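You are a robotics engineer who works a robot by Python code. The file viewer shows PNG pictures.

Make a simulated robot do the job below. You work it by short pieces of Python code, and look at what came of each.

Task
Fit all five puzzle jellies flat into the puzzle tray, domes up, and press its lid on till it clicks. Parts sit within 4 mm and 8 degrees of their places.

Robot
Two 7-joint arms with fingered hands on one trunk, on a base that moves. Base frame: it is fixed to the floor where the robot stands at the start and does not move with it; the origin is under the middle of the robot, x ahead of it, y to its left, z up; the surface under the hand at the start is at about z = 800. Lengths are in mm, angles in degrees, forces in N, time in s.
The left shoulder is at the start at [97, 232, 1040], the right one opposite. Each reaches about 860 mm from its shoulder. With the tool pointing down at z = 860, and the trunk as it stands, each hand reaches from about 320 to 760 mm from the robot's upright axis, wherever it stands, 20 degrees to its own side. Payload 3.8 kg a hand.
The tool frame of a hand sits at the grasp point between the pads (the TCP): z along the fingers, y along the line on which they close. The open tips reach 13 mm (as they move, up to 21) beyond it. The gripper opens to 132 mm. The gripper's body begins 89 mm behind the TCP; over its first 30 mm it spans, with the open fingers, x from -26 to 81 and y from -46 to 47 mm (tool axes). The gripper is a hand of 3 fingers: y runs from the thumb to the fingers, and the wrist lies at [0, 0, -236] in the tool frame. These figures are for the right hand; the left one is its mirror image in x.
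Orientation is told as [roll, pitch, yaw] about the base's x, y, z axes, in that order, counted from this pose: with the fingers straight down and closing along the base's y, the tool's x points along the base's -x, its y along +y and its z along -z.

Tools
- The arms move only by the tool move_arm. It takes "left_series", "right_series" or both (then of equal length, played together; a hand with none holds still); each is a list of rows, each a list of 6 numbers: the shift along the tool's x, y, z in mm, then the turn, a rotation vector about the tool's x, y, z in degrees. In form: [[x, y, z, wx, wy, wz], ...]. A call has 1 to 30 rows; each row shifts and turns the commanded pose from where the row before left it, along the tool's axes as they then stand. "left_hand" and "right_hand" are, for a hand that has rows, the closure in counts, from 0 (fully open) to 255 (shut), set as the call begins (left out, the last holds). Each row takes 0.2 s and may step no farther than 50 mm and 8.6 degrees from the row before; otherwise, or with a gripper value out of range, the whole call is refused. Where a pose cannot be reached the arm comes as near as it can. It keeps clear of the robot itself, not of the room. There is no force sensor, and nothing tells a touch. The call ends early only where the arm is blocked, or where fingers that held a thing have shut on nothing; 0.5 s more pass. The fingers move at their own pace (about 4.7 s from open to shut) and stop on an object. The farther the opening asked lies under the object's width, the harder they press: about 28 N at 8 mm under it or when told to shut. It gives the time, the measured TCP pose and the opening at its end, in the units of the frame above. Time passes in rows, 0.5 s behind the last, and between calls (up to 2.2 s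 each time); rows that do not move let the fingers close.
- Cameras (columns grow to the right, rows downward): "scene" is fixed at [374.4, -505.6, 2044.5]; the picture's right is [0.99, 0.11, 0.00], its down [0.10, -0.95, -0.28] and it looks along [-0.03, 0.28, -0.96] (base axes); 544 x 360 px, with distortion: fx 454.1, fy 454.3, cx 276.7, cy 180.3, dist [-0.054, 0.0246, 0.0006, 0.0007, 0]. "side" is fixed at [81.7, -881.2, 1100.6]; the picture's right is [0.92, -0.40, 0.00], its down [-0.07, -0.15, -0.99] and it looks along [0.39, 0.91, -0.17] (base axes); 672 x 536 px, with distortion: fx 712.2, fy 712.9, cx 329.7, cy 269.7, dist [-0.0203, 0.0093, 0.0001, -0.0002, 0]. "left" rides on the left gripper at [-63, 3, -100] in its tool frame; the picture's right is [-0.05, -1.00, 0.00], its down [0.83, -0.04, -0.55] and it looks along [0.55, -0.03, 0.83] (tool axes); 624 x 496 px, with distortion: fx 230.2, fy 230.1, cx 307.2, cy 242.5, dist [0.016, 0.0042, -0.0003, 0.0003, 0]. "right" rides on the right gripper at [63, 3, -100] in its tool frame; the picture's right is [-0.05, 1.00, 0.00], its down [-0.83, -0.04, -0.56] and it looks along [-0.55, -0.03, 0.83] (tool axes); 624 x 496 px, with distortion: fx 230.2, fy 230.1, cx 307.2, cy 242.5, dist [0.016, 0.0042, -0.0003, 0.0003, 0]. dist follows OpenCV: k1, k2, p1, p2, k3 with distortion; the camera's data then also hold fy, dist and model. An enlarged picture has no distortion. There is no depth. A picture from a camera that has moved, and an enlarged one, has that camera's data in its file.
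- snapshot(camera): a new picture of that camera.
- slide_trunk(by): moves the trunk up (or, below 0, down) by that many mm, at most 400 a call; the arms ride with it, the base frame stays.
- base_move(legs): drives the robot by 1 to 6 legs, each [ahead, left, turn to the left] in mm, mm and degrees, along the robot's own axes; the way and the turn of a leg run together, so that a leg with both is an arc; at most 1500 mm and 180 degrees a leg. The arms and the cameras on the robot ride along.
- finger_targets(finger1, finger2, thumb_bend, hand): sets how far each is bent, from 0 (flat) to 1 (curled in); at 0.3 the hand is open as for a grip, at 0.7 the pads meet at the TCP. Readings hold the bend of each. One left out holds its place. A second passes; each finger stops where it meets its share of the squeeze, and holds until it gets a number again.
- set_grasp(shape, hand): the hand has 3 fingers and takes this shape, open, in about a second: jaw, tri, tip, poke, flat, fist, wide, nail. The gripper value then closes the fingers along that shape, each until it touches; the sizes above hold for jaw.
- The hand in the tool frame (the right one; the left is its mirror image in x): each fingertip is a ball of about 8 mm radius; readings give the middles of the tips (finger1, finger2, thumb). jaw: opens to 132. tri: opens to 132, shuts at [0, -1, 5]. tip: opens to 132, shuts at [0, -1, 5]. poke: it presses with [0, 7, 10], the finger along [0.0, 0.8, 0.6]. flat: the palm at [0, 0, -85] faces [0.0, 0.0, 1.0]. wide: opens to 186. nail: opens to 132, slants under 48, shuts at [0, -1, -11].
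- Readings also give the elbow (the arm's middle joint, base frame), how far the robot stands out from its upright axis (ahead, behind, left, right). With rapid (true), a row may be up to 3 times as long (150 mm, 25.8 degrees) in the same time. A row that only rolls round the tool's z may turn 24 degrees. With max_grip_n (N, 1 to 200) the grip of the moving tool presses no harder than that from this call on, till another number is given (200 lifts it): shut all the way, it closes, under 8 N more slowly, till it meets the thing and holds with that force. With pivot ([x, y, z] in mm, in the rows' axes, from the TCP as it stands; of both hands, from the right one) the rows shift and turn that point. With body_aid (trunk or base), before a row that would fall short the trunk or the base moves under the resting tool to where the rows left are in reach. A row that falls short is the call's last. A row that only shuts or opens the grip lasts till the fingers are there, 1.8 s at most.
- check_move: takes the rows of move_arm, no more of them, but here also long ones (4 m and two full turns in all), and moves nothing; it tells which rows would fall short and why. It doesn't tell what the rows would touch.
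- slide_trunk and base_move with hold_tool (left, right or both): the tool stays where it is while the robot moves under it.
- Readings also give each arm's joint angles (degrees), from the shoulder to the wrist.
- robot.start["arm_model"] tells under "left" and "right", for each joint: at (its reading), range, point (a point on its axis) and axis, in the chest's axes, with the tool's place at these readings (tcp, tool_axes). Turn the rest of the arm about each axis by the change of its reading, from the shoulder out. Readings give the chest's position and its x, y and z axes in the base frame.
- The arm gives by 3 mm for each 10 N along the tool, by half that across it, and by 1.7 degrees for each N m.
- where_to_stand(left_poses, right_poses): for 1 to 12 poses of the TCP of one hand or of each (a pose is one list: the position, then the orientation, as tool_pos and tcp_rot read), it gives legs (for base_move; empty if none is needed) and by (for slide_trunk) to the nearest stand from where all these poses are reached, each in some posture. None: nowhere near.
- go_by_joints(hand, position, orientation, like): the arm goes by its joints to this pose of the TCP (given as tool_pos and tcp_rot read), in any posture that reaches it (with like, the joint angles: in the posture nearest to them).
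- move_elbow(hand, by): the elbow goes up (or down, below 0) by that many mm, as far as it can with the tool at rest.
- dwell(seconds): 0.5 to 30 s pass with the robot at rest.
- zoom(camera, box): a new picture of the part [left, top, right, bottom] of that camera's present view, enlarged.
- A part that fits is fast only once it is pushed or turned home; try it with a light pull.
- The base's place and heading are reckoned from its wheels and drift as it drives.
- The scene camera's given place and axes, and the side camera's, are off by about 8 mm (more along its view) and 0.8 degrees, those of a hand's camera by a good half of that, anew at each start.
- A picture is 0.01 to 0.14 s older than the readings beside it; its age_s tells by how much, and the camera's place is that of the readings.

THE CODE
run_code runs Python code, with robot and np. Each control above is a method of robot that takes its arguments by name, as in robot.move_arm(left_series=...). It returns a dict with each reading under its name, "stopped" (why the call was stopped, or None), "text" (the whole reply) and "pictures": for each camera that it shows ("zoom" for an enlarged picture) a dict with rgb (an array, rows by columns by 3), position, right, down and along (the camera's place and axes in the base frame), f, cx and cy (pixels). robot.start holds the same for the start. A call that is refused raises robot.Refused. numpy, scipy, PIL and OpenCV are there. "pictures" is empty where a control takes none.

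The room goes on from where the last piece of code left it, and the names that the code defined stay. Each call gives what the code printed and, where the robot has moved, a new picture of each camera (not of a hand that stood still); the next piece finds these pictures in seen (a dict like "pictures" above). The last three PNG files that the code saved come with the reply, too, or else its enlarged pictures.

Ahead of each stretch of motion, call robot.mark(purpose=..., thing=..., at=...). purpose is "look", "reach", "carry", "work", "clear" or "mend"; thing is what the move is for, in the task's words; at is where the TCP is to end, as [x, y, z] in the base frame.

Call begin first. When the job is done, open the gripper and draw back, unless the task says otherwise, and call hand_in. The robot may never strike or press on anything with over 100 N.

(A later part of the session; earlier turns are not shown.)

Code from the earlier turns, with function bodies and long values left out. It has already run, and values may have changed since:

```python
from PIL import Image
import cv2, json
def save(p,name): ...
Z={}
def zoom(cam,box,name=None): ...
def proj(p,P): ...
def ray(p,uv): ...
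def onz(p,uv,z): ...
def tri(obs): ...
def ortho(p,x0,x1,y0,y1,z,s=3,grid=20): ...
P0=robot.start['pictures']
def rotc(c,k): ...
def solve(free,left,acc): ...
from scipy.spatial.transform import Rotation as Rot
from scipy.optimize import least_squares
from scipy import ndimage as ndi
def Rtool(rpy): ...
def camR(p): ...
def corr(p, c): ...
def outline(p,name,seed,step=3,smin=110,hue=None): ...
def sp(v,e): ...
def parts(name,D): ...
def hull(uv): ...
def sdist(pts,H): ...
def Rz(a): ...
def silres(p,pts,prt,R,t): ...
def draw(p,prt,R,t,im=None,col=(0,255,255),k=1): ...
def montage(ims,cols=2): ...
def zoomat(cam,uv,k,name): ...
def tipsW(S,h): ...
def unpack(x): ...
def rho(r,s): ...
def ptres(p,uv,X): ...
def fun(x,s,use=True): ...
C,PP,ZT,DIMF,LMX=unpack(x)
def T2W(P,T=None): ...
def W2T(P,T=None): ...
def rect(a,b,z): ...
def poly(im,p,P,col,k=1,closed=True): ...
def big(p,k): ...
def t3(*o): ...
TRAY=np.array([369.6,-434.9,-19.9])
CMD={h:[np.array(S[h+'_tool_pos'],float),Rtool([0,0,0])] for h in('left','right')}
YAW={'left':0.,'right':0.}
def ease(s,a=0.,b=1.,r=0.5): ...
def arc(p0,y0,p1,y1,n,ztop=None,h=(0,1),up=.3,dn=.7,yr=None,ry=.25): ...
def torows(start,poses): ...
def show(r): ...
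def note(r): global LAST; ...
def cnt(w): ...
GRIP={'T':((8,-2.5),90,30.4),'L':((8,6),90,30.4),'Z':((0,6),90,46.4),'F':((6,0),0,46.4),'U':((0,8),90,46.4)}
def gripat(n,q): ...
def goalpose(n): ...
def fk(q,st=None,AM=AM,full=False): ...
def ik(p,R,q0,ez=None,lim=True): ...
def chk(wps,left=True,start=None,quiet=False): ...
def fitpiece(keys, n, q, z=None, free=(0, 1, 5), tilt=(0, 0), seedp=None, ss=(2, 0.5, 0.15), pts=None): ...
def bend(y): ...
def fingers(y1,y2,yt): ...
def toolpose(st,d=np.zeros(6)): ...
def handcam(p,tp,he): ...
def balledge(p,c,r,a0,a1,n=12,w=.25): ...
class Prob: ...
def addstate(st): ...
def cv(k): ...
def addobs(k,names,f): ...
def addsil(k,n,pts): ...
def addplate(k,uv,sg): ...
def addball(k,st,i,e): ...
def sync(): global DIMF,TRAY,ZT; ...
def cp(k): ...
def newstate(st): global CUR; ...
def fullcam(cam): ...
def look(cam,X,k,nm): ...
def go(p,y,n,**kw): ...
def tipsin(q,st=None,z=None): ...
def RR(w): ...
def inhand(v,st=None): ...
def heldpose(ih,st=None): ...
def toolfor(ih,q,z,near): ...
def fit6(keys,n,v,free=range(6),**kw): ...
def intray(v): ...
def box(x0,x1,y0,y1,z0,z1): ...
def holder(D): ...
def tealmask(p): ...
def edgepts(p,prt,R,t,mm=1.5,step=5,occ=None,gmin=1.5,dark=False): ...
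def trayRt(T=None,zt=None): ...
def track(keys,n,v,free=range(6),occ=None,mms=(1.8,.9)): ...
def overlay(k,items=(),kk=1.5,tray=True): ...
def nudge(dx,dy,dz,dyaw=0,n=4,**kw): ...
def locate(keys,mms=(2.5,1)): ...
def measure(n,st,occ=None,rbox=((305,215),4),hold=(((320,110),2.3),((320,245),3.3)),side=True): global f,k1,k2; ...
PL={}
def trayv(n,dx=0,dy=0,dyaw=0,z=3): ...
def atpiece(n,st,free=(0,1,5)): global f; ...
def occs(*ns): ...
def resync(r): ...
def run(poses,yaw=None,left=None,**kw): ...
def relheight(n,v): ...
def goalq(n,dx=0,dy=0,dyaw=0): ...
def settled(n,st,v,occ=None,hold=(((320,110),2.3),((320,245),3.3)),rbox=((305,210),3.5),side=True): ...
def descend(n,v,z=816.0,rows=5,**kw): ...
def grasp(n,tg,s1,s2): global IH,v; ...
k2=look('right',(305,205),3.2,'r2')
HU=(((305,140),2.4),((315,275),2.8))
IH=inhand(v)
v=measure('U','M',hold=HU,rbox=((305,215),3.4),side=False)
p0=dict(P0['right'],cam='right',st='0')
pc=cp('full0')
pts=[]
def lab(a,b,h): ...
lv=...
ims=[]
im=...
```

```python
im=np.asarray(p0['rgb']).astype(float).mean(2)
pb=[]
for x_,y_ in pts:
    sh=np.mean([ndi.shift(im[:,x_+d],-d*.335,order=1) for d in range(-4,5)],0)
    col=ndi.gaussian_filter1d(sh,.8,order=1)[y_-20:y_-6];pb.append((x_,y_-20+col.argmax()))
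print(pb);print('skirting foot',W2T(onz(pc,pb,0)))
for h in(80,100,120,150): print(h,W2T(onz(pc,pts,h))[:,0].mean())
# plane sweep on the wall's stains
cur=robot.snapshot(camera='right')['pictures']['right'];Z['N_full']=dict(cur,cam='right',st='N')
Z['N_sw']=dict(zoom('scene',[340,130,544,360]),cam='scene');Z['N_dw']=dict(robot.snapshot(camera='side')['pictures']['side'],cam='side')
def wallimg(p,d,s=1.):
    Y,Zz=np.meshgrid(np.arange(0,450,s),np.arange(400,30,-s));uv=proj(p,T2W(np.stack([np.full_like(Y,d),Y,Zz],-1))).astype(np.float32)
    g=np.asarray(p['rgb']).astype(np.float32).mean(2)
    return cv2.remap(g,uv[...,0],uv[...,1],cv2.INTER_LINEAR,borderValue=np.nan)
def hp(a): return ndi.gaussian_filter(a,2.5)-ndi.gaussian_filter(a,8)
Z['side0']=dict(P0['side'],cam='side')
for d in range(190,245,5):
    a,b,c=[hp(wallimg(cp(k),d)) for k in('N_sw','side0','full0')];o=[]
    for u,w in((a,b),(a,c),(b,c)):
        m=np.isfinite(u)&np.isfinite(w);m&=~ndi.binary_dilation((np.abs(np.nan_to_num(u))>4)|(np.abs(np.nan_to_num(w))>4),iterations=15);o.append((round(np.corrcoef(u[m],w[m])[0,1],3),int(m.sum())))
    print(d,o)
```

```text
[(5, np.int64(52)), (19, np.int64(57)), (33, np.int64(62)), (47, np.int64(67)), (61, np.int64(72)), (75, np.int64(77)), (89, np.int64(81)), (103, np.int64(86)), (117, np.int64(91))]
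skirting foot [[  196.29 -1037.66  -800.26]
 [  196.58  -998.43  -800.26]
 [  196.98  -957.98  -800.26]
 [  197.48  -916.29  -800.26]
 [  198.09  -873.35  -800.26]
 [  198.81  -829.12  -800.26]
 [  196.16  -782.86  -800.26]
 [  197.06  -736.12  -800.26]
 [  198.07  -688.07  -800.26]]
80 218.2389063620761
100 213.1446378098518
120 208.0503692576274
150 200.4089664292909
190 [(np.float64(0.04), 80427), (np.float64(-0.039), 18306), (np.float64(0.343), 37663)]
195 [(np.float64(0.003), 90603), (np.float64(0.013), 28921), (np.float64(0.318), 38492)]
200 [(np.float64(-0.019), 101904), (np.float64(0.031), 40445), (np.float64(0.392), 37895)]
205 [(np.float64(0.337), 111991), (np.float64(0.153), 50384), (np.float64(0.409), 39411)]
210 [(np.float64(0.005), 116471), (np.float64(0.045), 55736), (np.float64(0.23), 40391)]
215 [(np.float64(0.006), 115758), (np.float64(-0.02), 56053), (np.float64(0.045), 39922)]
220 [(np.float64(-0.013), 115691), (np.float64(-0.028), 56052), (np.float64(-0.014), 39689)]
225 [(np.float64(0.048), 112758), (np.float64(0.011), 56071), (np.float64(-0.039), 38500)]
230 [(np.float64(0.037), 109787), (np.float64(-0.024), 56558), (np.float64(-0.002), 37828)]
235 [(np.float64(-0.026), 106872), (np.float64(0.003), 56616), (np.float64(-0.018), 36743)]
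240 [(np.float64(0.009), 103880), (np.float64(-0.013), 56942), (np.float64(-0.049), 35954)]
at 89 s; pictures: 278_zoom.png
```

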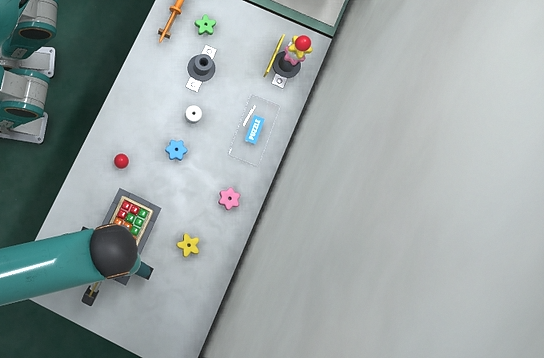

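```python
LID=lv[:3].copy();LH=11.8
GRIP['lid']=((-16,0),90,59)
xy,yw=gripat('lid',LID);print(xy,yw)
r=chk([(CMD['right'][0]+[0,0,30],YAW['right']),(np.r_[xy,856],yw),(np.r_[xy,815],yw)],left=False);assert 'every row' in r['text']
robot.mark(purpose='reach',thing='puzzle tray lid',at=[float(xy[0]),float(xy[1]),816])
go(np.r_[xy,838],yw,19,ztop=858,up=.26,dn=.72,h=(.1,.94))
fingers(17.5,17.5,48.5)
LAB=lab(10,25,LH)
def tracklid(keys,v,free=(0,1,5),mms=(3,1.5,.8)):
    v=v.copy();free=list(free)
    for mm in mms:
        ps=[cp(k) for k in keys];E=[labelpts(p,v,mm) for p in ps]
        def g(u,s):
            w=v.copy();w[free]+=u;r=np.concatenate([silres(p,e,LAB,RR(w),w[:3]) for p,e in zip(ps,E) if len(e)]);return rho(r,s) if s else r
        u=np.zeros(len(free))
        for s in(1,.15):u=least_squares(g,u,args=(s,)).x
        res=g(u,0);v[free]+=u
    return v,np.median(np.abs(res)).round(2),(np.abs(res)<.25).mean().round(2),len(res)
def labelpts(p,v,mm):
    global tealmask
    t=tealmask;tealmask=lambda p:np.zeros(p['rgb'].shape[:2],bool)
    try: return edgepts(p,LAB,RR(v),v[:3],mm=mm,step=4)
    finally: tealmask=t
def lidover(k,v,kk=1.4,tray=False):
    p=cp(k);im=big(p,kk)
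    for a,b,z,col in[(29.5,61.5,0,(255,0,0)),(29.5,61.5,LH,(0,255,0)),(10,25,LH,(255,255,0))]: poly(im,p,rect(a,b,z)@RR(v).T+v[:3],col,kk)
    return im
newstate('O');k1=look('side',np.r_[LID[:2],835],4.5,'d');k2=look('right',(285,200),2.2,'r')
g=tracklid([k2],np.r_[LID[:2],ZT,0,0,LID[2]]);v=g[0];print(g,tipsin(v));print(tracklid([k2],v,(0,1,2,5)))
kT=look('side',T2W([0,15,10]),6,'dT');kS=look('scene',T2W([0,0,10]),6,'sT')
save(Z[k1],'v1.png');Image.fromarray(lidover(k2,v,1)).save('v2.png');Image.fromarray(montage([big(Z[kT],1),big(Z[kS],1.5)],2)).save('v3.png')
```

```text
[ 573.09 -220.29] 73.02787858485044
3 every row is in reach
t 93.2 stopped None pos [572.2, -220.1, 837.4] rot [-0.2, 0.1, 73.3] cmd [ 573.09 -220.29  838.  ] 73.03
 open 72.5 tips [[12.0, 43.8, 5.1], [-11.7, 42.1, 5.4], [-0.6, -43.8, 5.1]] bend [0.49, 0.49, 0.49] q [117.7, 68.6, -79.0, 91.5, -81.4, 88.3, 66.1] elbow [355.9, -424.3, 1079.1] chest [51.1, -0.5, 1026.0] base [0.4, 0.6, -0.0]
t 94.5 stopped None pos [572.1, -220.3, 837.5] rot [-0.2, 0.1, 73.3] cmd [ 573.09 -220.29  838.  ] 73.03
 open 71.4 tips [[12.0, 26.9, 4.7], [-12.0, 27.2, 5.1], [-0.6, -58.9, 3.1]] bend [0.59, 0.58, 0.43] q [117.7, 68.6, -79.0, 91.5, -81.4, 88.3, 66.1] elbow [355.9, -424.3, 1079.1] chest [51.1, -0.5, 1026.0] base [0.4, 0.6, -0.0]
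(array([ 588.65, -226.08,  800.26,    0.  ,    0.  ,  -16.91]), np.float64(0.0), np.float64(1.0), 120) [[-43.92 -11.17  32.75]
 [-44.25  12.83  32.33]
 [ 41.86   1.54  34.49]]
(array([ 588.72, -226.  ,  800.02,    0.  ,    0.  ,  -16.91]), np.float64(0.0), np.float64(1.0), 120)
at 94 s; pictures: scene, right, side, v1.png, v2.png, v3.png
```

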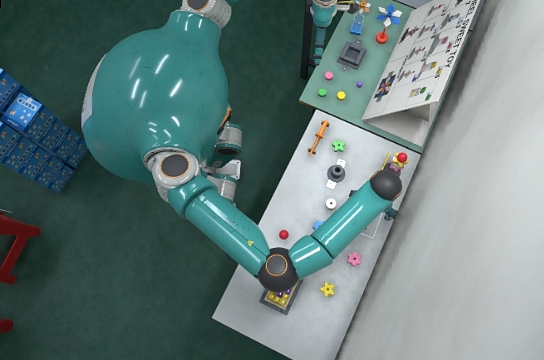

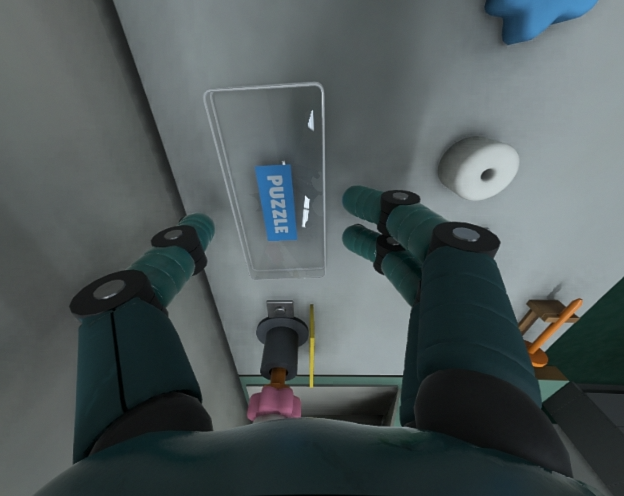

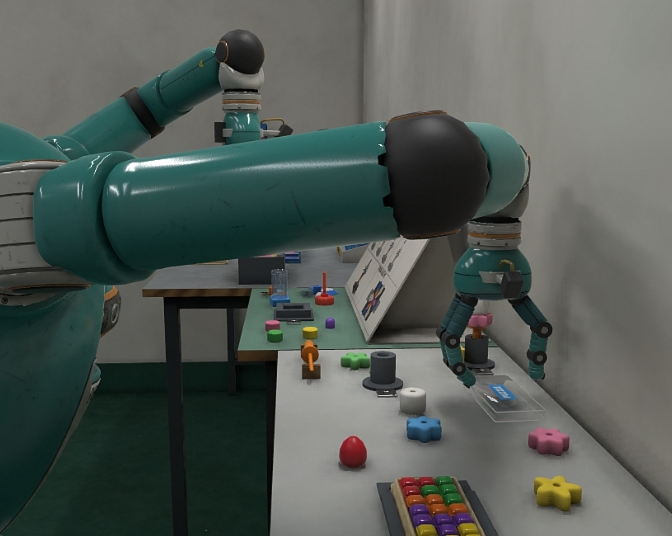

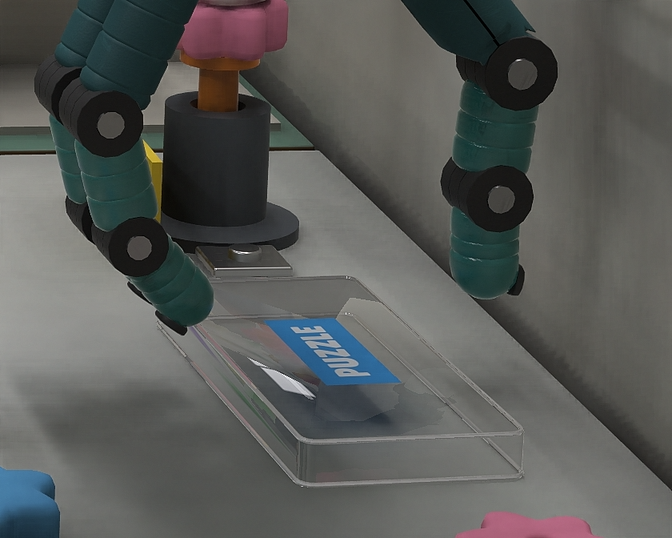

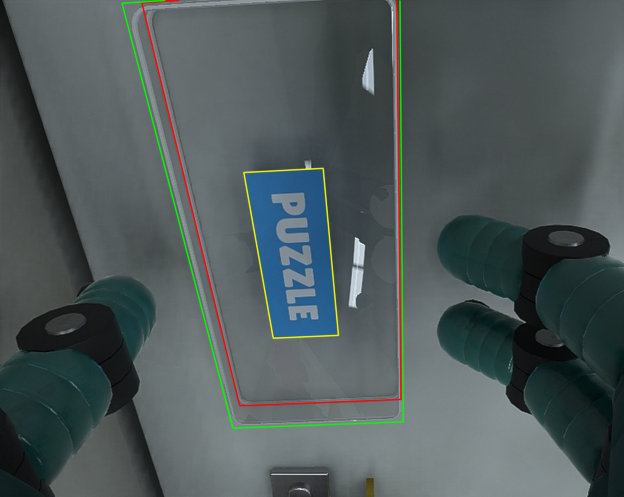

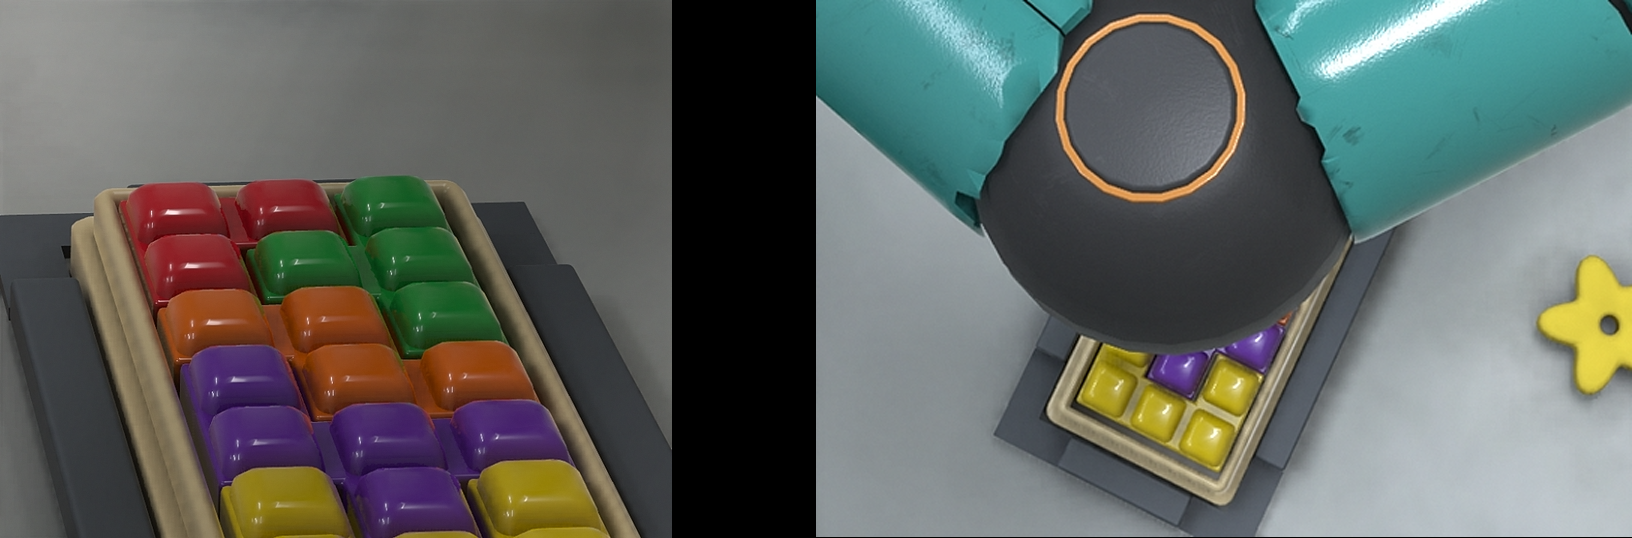

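```python
GRIP['lid']=((-15.8,0),90,59)
descend('lid',v,815.4)
newstate('P');k1=look('side',np.r_[LID[:2],815],4.5,'d');k2=look('right',(285,200),2.2,'r')
g=tracklid([k2],v);v=g[0];print(g,tipsin(v));g=tracklid([k2],v,(0,1,2,5));print(g,tipsin(g[0],z=g[0][2]))
save(Z[k1],'v1.png');Image.fromarray(lidover(k2,v,1)).save('v2.png')
```

```text
t 95.8 stopped None pos [573.3, -219.8, 816.8] rot [-0.2, 0.1, 73.3] cmd [ 574.03 -221.48  815.4 ] 72.95
 open 73.2 tips [[11.7, 25.5, 5.6], [-12.1, 26.6, 5.7], [-0.1, -60.9, 4.2]] bend [0.59, 0.59, 0.42] q [115.6, 68.1, -79.5, 91.4, -82.8, 86.1, 66.0] elbow [355.6, -424.9, 1069.6] chest [51.1, -0.5, 1026.0] base [0.4, 0.6, -0.0]
(array([ 587.95, -225.2 ,  800.26,    0.  ,    0.  ,  -16.96]), np.float64(0.05), np.float64(1.0), 133) [[-40.46 -11.55  10.2 ]
 [-41.6   12.25  10.08]
 [ 45.92   0.38  11.75]]
(array([ 587.89, -225.27,  800.49,    0.  ,    0.  ,  -16.97]), np.float64(0.01), np.float64(1.0), 134) [[-40.43 -11.47   9.98]
 [-41.56  12.33   9.85]
 [ 45.95   0.47  11.52]]
at 96 s; pictures: scene, right, side, v1.png, v2.png
```

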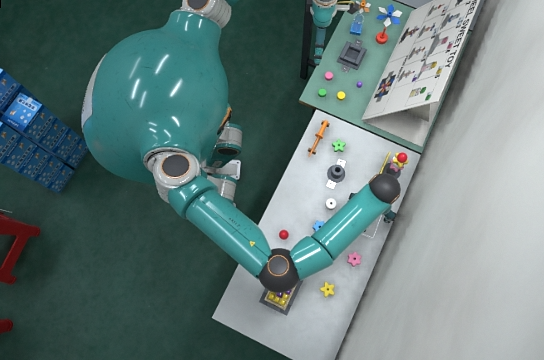

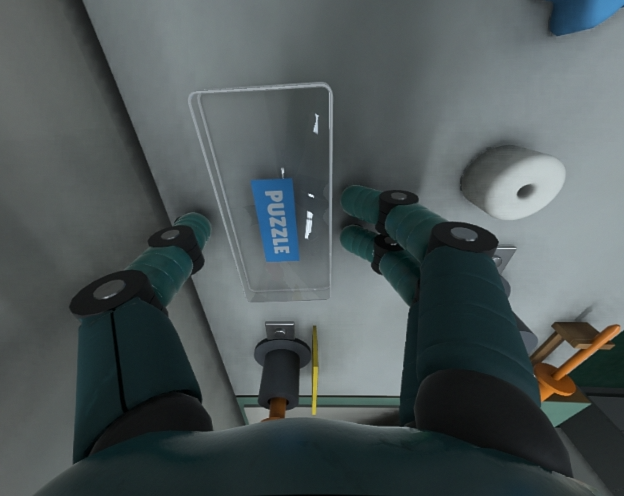

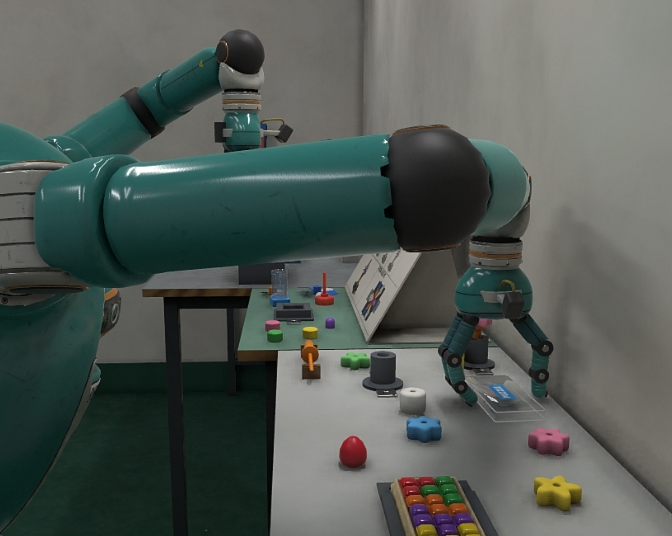

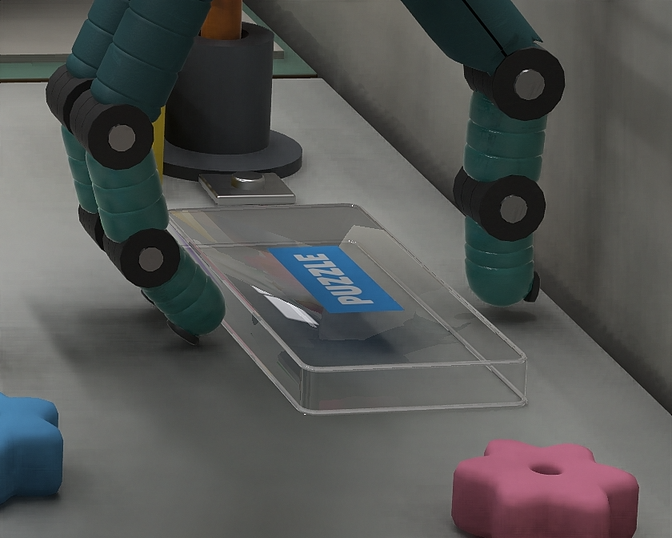

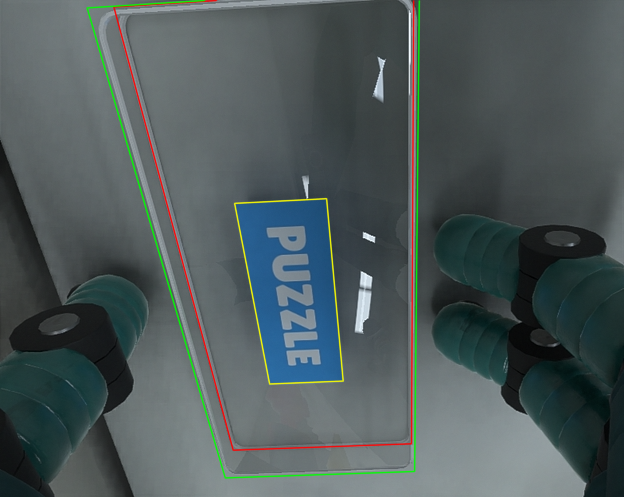

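```python
fingers(9,9,36)
newstate('Q');k2=look('right',(285,200),2.2,'r');g=tracklid([k2],v,(0,1,2,5));print(g,tipsin(g[0],z=g[0][2]));IH=inhand(g[0])
p,yw=toolfor(IH,TRAY,ZT+8,70)
robot.mark(purpose='carry',thing='puzzle tray lid',at=[float(a) for a in p])
go(CMD['right'][0]+[0,0,9],YAW['right'],4)
newstate('R');k1=look('side',np.r_[LID[:2],820],5,'d');k2=look('right',(285,200),2.2,'r');k3=look('right',(277,220),4.5,'r2')
v=heldpose(IH);print(v);g=tracklid([k3],v,range(6));print(g);print(tracklid([k1,k3],g[0],range(6)))
Image.fromarray(lidover(k1,v,1.3)).save('v1.png');Image.fromarray(lidover(k2,v,1)).save('v2.png')
```

```text
t 97.1 stopped None pos [573.3, -220.3, 817.2] rot [-0.2, 0.0, 73.3] cmd [ 574.03 -221.48  815.4 ] 72.95
 open 56.7 tips [[11.7, 20.8, 6.4], [-12.5, 22.2, 6.1], [0.2, -48.3, 5.5]] bend [0.62, 0.61, 0.47] q [115.6, 68.2, -79.5, 91.4, -82.8, 86.1, 65.9] elbow [355.4, -427.0, 1070.2] chest [51.0, -0.4, 1026.0] base [0.4, 0.6, -0.0]
(array([ 586.28, -225.19,  800.96,    0.  ,    0.  ,  -16.75]), np.float64(0.03), np.float64(1.0), 134) [[-34.13 -11.17   8.9 ]
 [-35.48  13.03   9.2 ]
 [ 34.99   0.18   9.92]]
t 98.2 stopped None pos [574.4, -222.1, 824.2] rot [-0.2, 0.1, 73.3] cmd [ 574.03 -221.48  824.4 ] 72.95
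 open 56.6 tips [[11.8, 21.8, 5.7], [-12.5, 22.2, 6.1], [0.2, -48.3, 5.5]] bend [0.62, 0.62, 0.47] q [116.2, 68.4, -79.1, 91.4, -82.3, 87.0, 65.9] elbow [353.4, -426.2, 1074.3] chest [51.1, -0.5, 1026.0] base [0.4, 0.6, -0.0]
[ 586.83 -226.11  808.96   -0.05    0.01  -16.75]
(array([ 586.98, -226.16,  808.78,   -0.43,   -1.18,  -16.76]), np.float64(0.0), np.float64(1.0), 272)
(array([ 586.93, -226.19,  808.84,   -0.45,   -1.05,  -16.77]), np.float64(0.01), np.float64(0.86), 363)
at 98 s; pictures: scene, right, side, v1.png, v2.png
```

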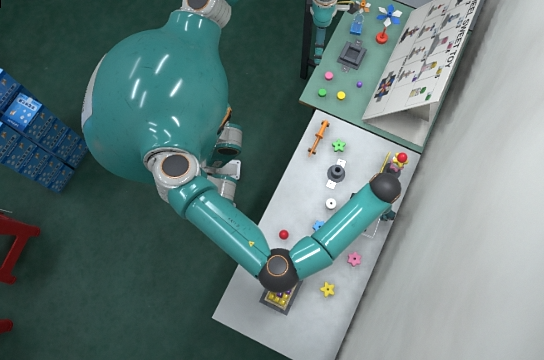

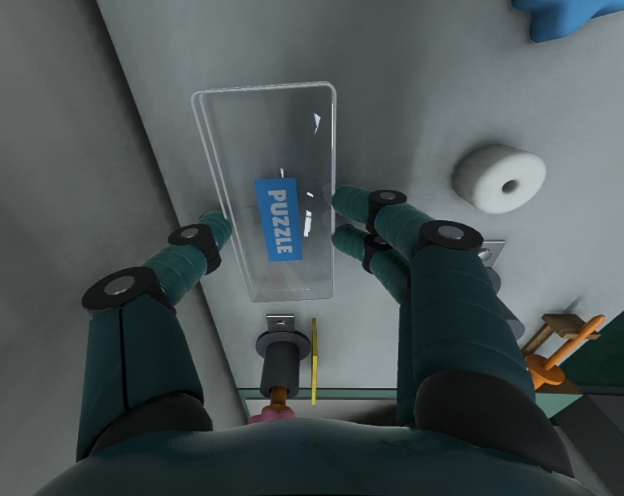

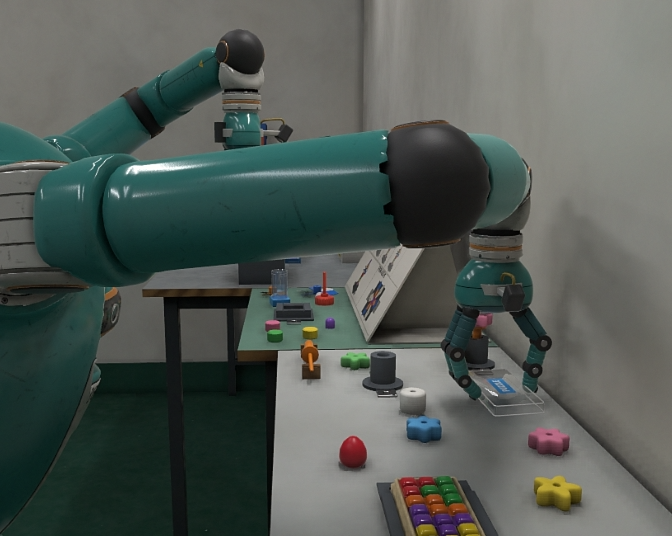

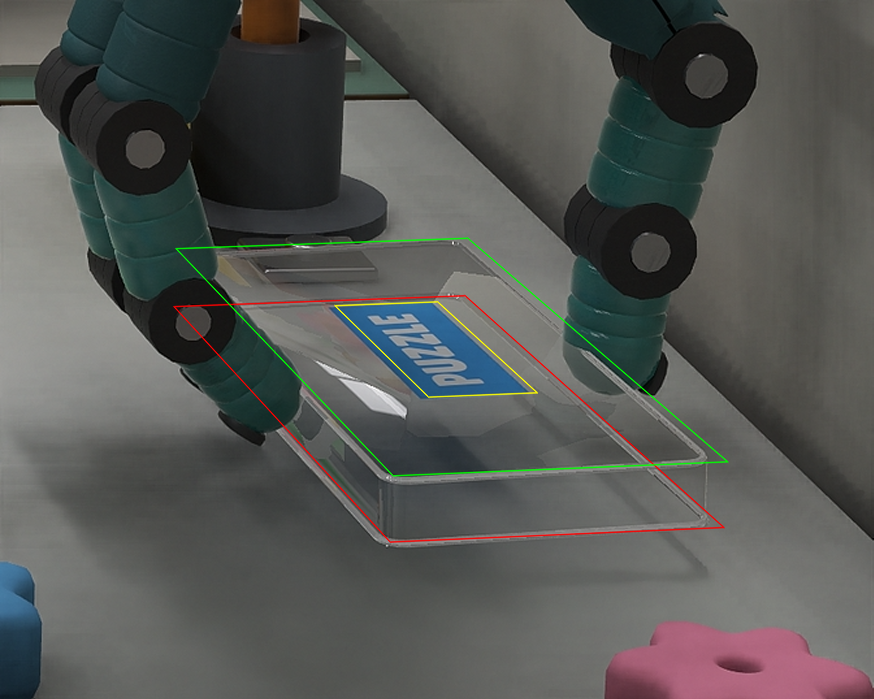

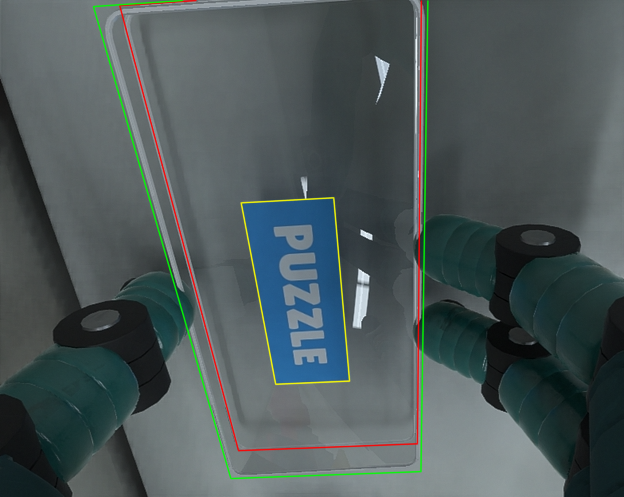

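```python
IH=inhand(g[0])
q=np.r_[T2W([1,-.5,0])[:2],TRAY[2]]
p,yw=toolfor(IH,q,ZT+17.5,70);print(p,yw)
go(p,yw,21,ztop=855,up=.26,dn=.7,h=(.08,.82),yr=(.1,.8))
def lidmeasure(st,free=range(6)):
    global k1,k2,k3
    newstate(st);v=heldpose(IH)
    k1=look('side',T2W([0,20,20]),5,'d');k2=look('right',(280,195),1.9,'r');k3=look('right',(277,220),4.5,'r2')
    ks=[look('right',a,b,'rh%d'%i) for i,(a,b) in enumerate((((270,110),2.3),((285,260),2.8)))]
    locate(ks);v=heldpose(IH);print('pred',intray(v))
    g=tracklid([k3],v,free);print('hand',intray(g[0]),g[1:])
    g=tracklid([k1,k3],g[0],free);print('both',intray(g[0]),g[1:])
    Image.fromarray(montage([big(Z[k1],1.4),big(Z[ks[0]],1.4),lidover(k1,g[0]),lidover(k2,g[0])],2)).save('m.png');return g[0]
v=lidmeasure('S')
```

```text
[ 357.9  -430.76  833.31] 69.88690379270471
t 102.9 stopped None pos [357.8, -430.3, 832.8] rot [0.1, 0.0, 70.0] cmd [ 357.9  -430.76  833.31] 69.89
 open 56.6 tips [[11.8, 21.8, 5.7], [-12.5, 22.2, 6.1], [0.2, -48.3, 5.5]] bend [0.62, 0.62, 0.47] q [107.3, 123.7, -82.0, 127.8, -76.5, 77.4, 48.2] elbow [85.2, -542.9, 1128.7] chest [50.3, -0.1, 1025.6] base [0.4, 0.6, -0.0]
tool-cmd [-1.48  1.49  0.21] [ 0.01 -0.    0.  ]
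pred [-0.92  0.41 17.69 -0.01 -1.1   0.06]
hand [-0.95  0.34 17.85 -0.05 -1.1   0.07] (np.float64(0.0), np.float64(0.99), 273)
both [-0.84  0.56 17.43  0.12 -1.41  0.08] (np.float64(0.04), np.float64(0.99), 417)
at 103 s; pictures: scene, right, side, m.png
```

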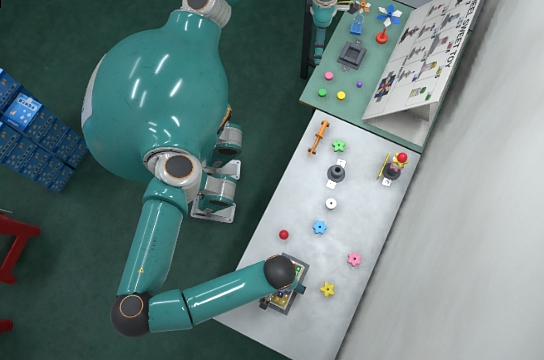

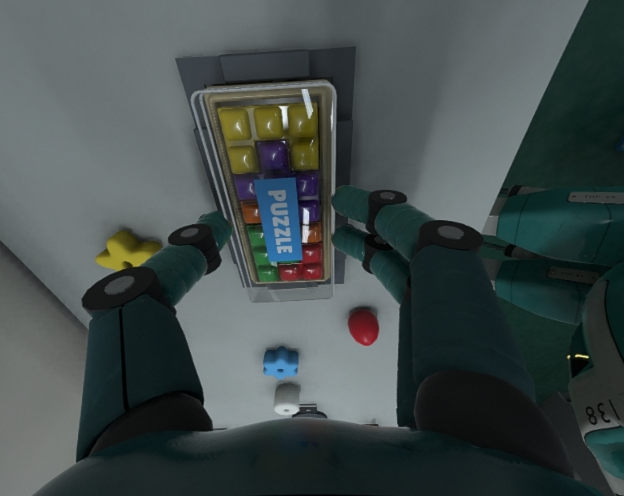

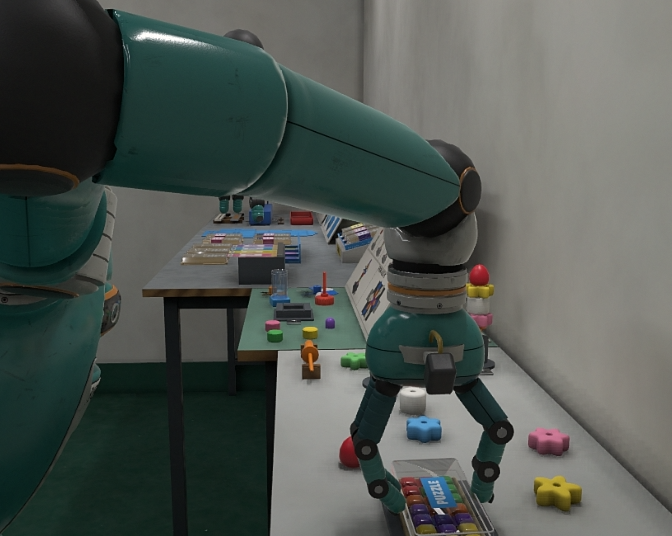

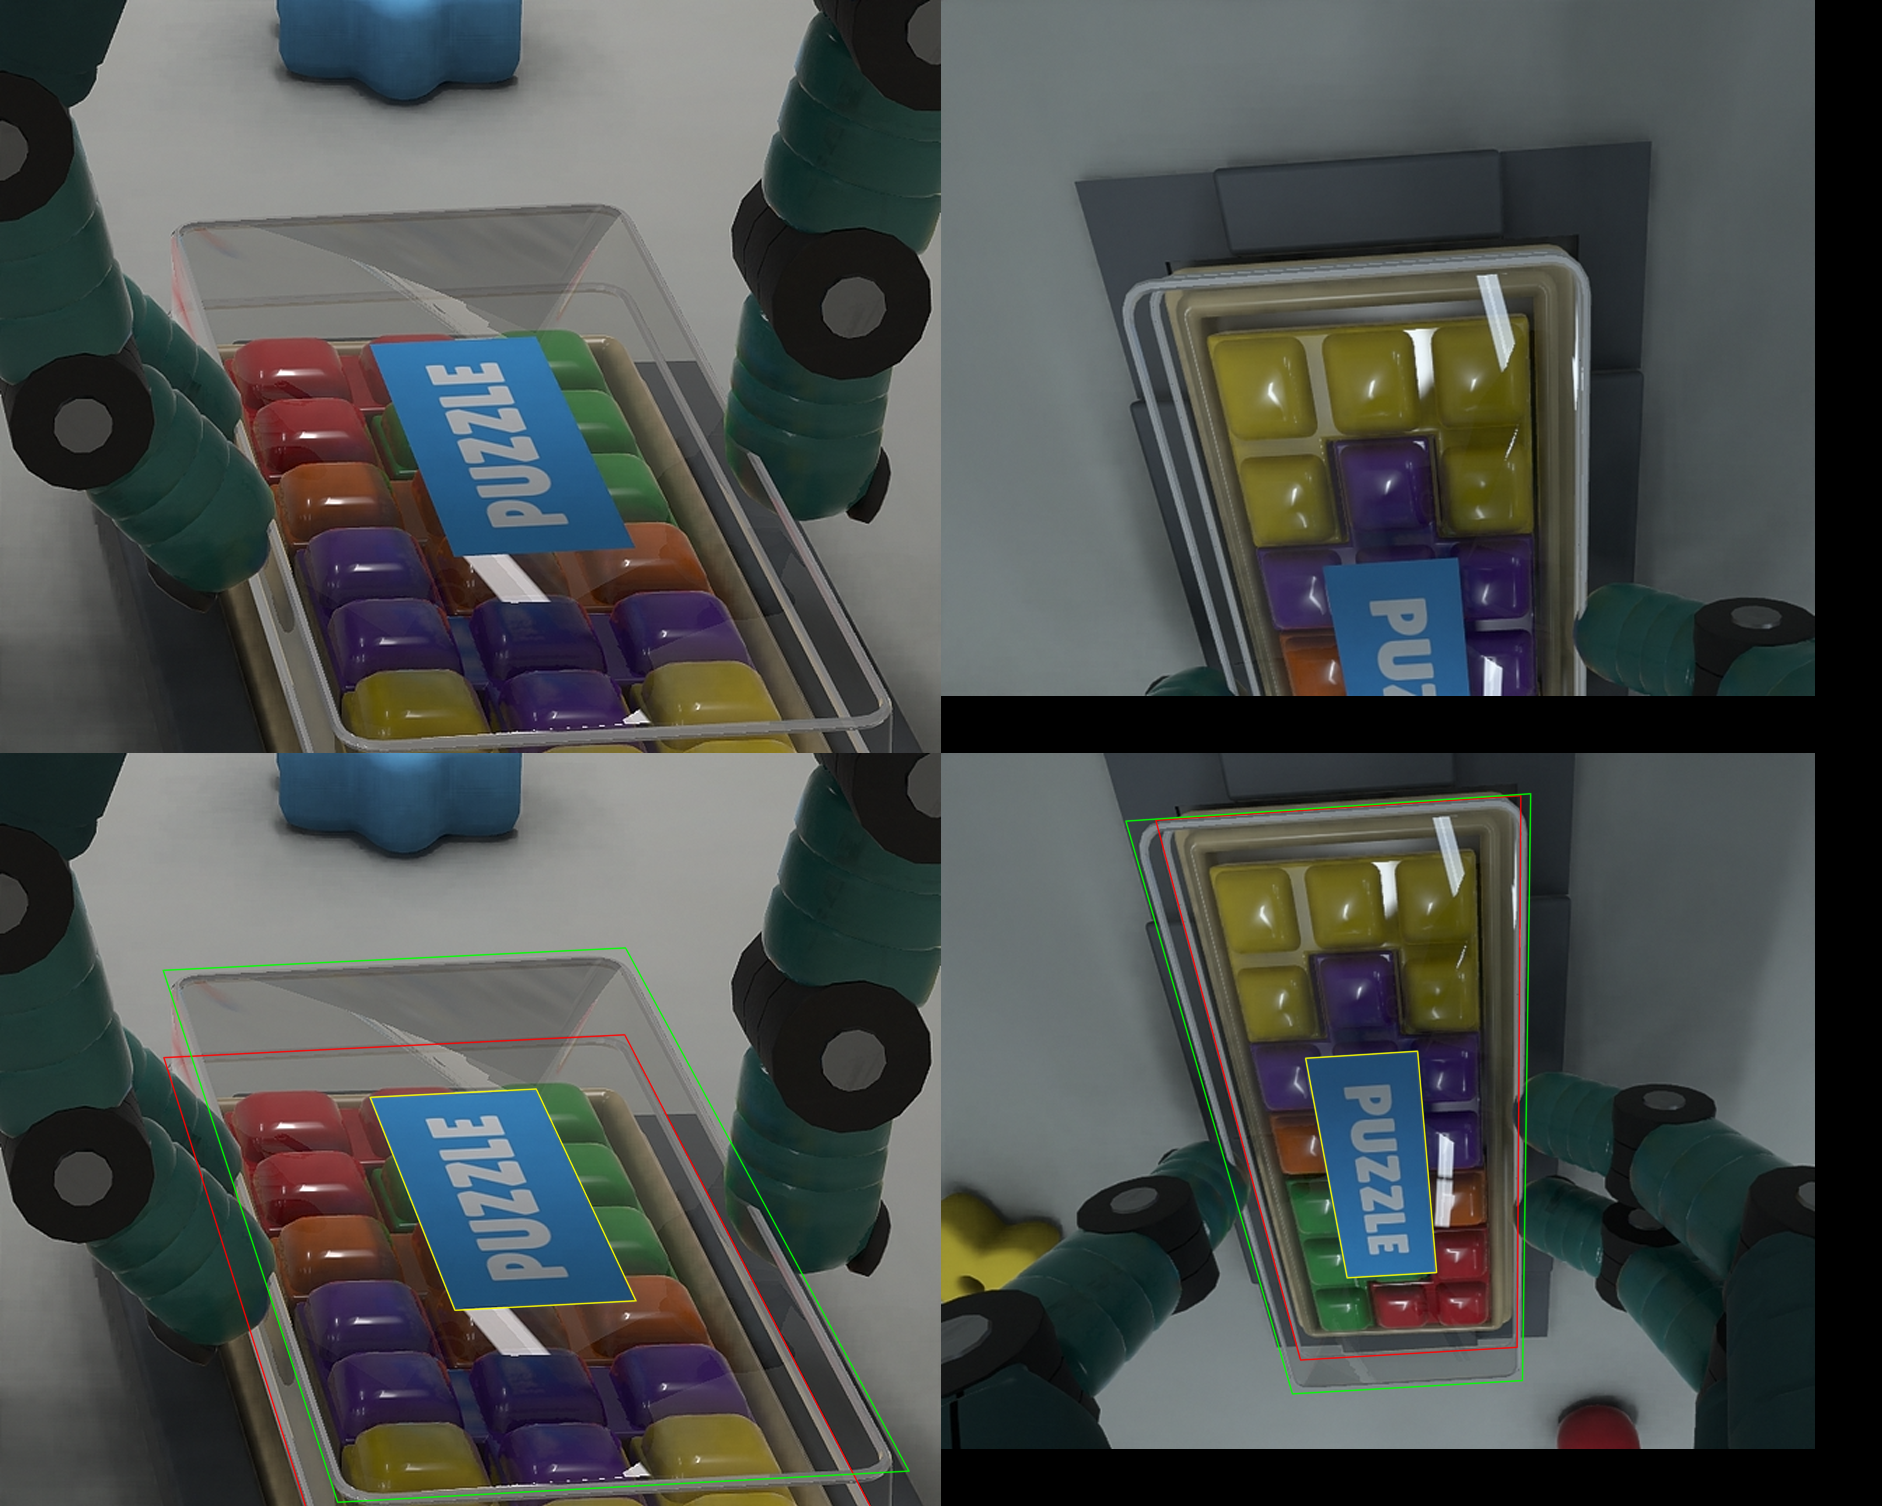

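View /workdir/runs/start0/m.png

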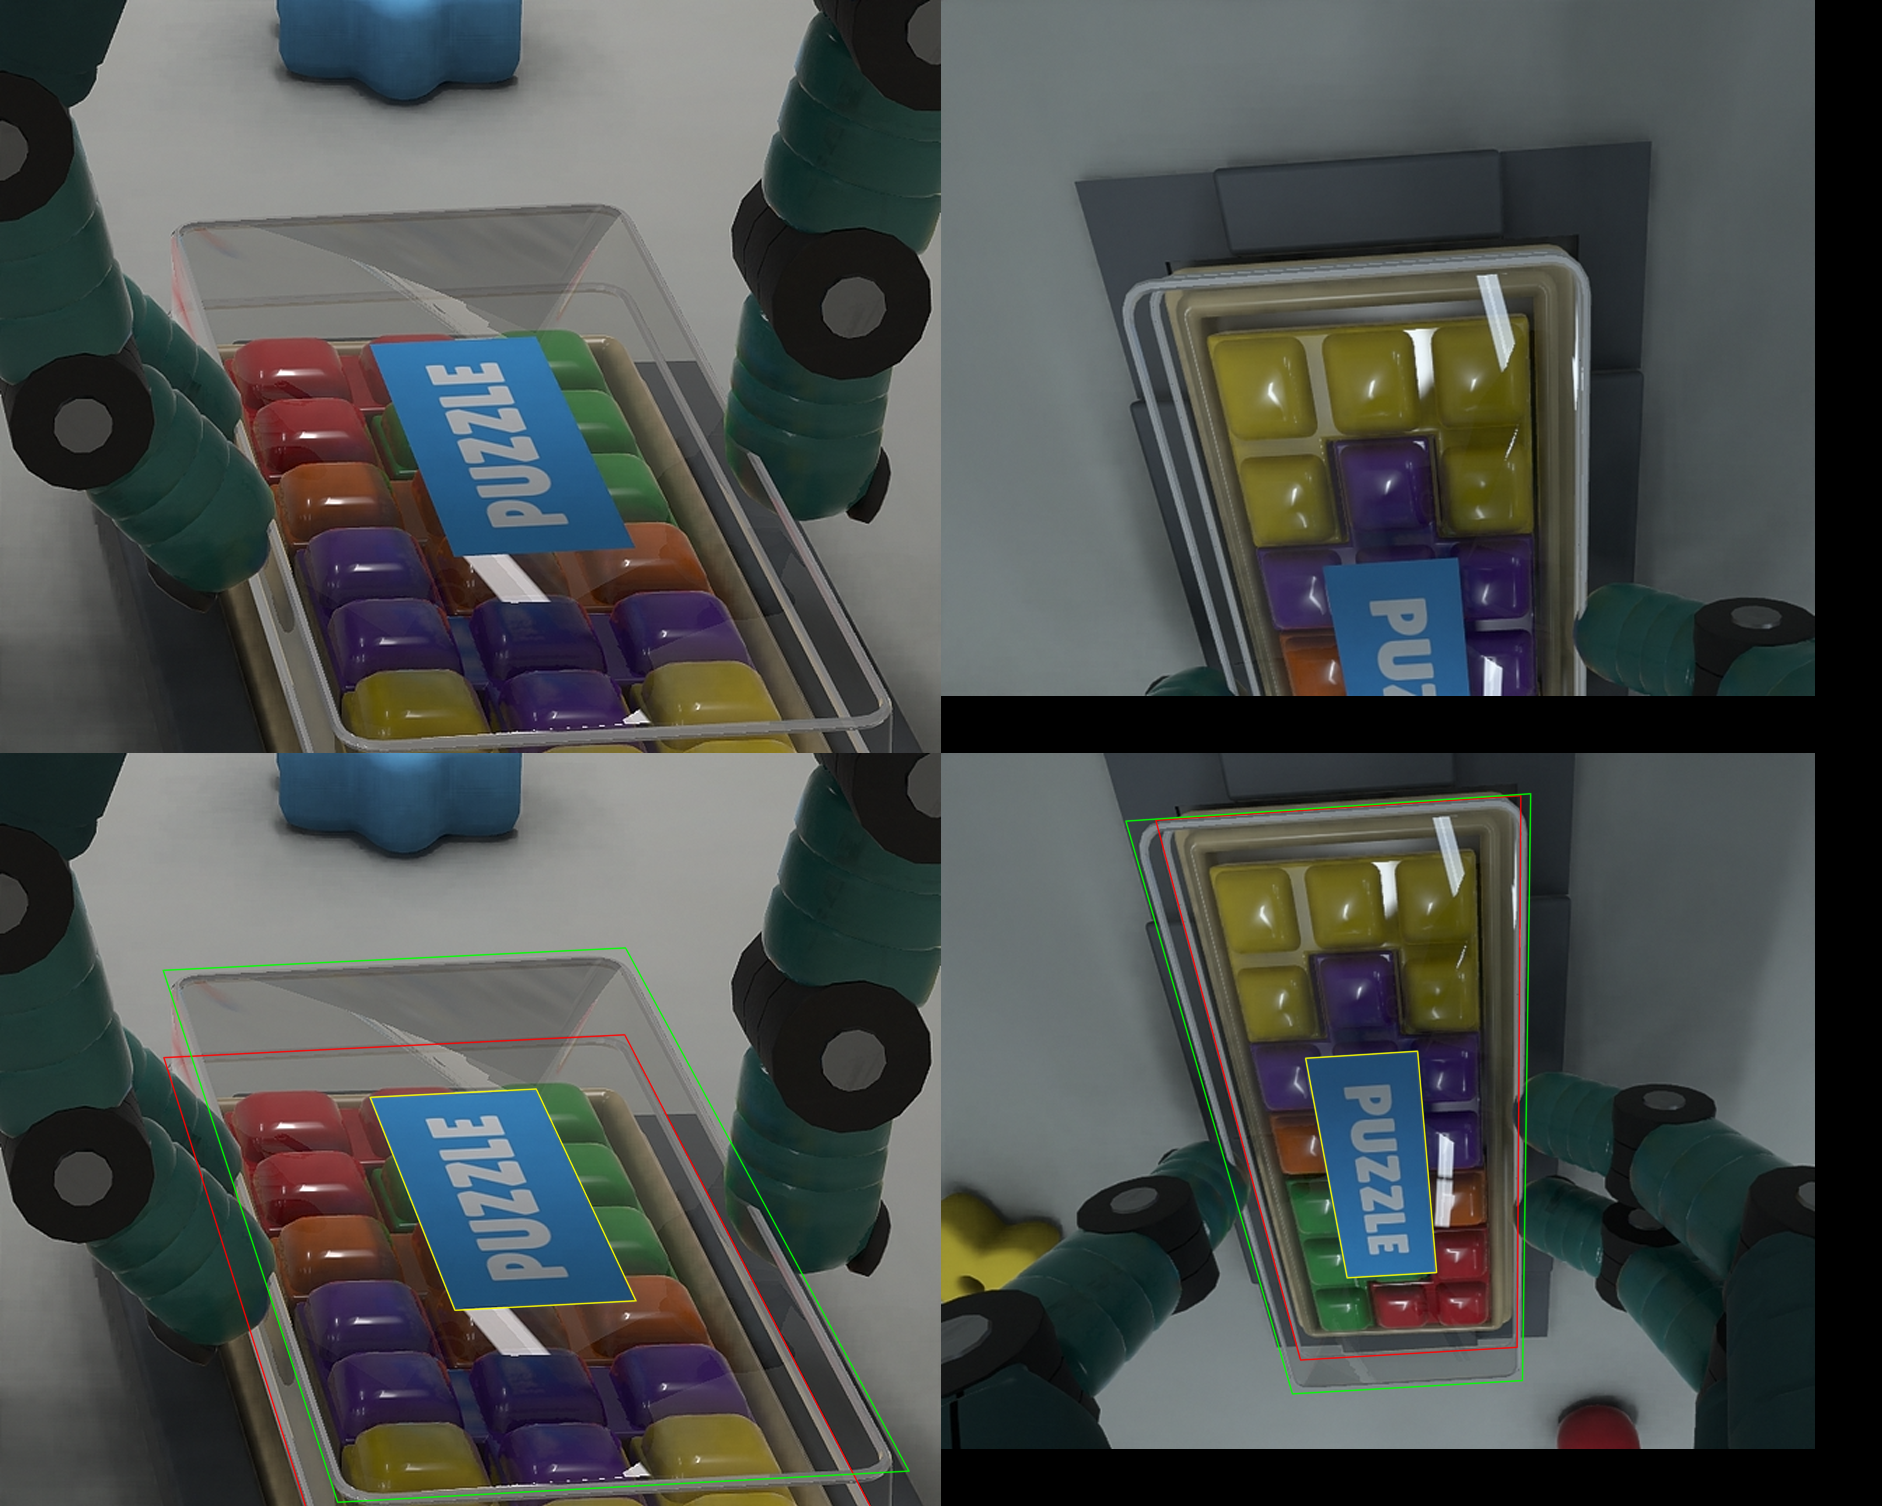

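```python
def adjust(d,rot,piv,n=4,**kw):
    # shift d and turn rot (tray axes, deg) about the point piv
    p0_,R0_=CMD['right'];piv=np.asarray(piv,float);poses=[]
    for s in ease(np.arange(1,n+1)/n):
        Q=Rot.from_rotvec(Rz(TRAY[2])@np.array(rot,float)*s,degrees=True).as_matrix()
        poses.append((piv+Q@(p0_-piv)+Rz(TRAY[2])@np.array(d,float)*s,Q@R0_))
    return run(poses,YAW['right']+rot[2],**kw)
IH=inhand(v)
adjust([1.0,-.5,-4.4],[0,1.1,-.05],v[:3])
v=lidmeasure('T')
```

```text
t 103.9 stopped None pos [357.6, -431.9, 830.4] rot [1.2, 0.0, 69.5] cmd [ 358.95 -431.67  829.13] 69.84
 open 56.6 tips [[11.8, 21.8, 5.7], [-12.5, 22.2, 6.1], [0.2, -48.3, 5.5]] bend [0.62, 0.62, 0.47] q [106.8, 122.7, -82.3, 126.4, -76.0, 77.7, 47.9] elbow [88.0, -542.1, 1125.8] chest [50.3, -0.1, 1025.6] base [0.4, 0.6, -0.0]
tool-cmd [-0.87  0.49  0.58] [-0.01  0.   -0.2 ]
pred [ 1.07 -0.78 13.37  0.09 -0.31 -0.39]
hand [ 0.98 -0.99 13.77 -0.05 -0.1  -0.41] (np.float64(0.0), np.float64(1.0), 273)
both [ 1.03 -0.82 13.46  0.08 -0.22 -0.4 ] (np.float64(0.04), np.float64(1.0), 418)
at 104 s; pictures: scene, right, side, m.png
```

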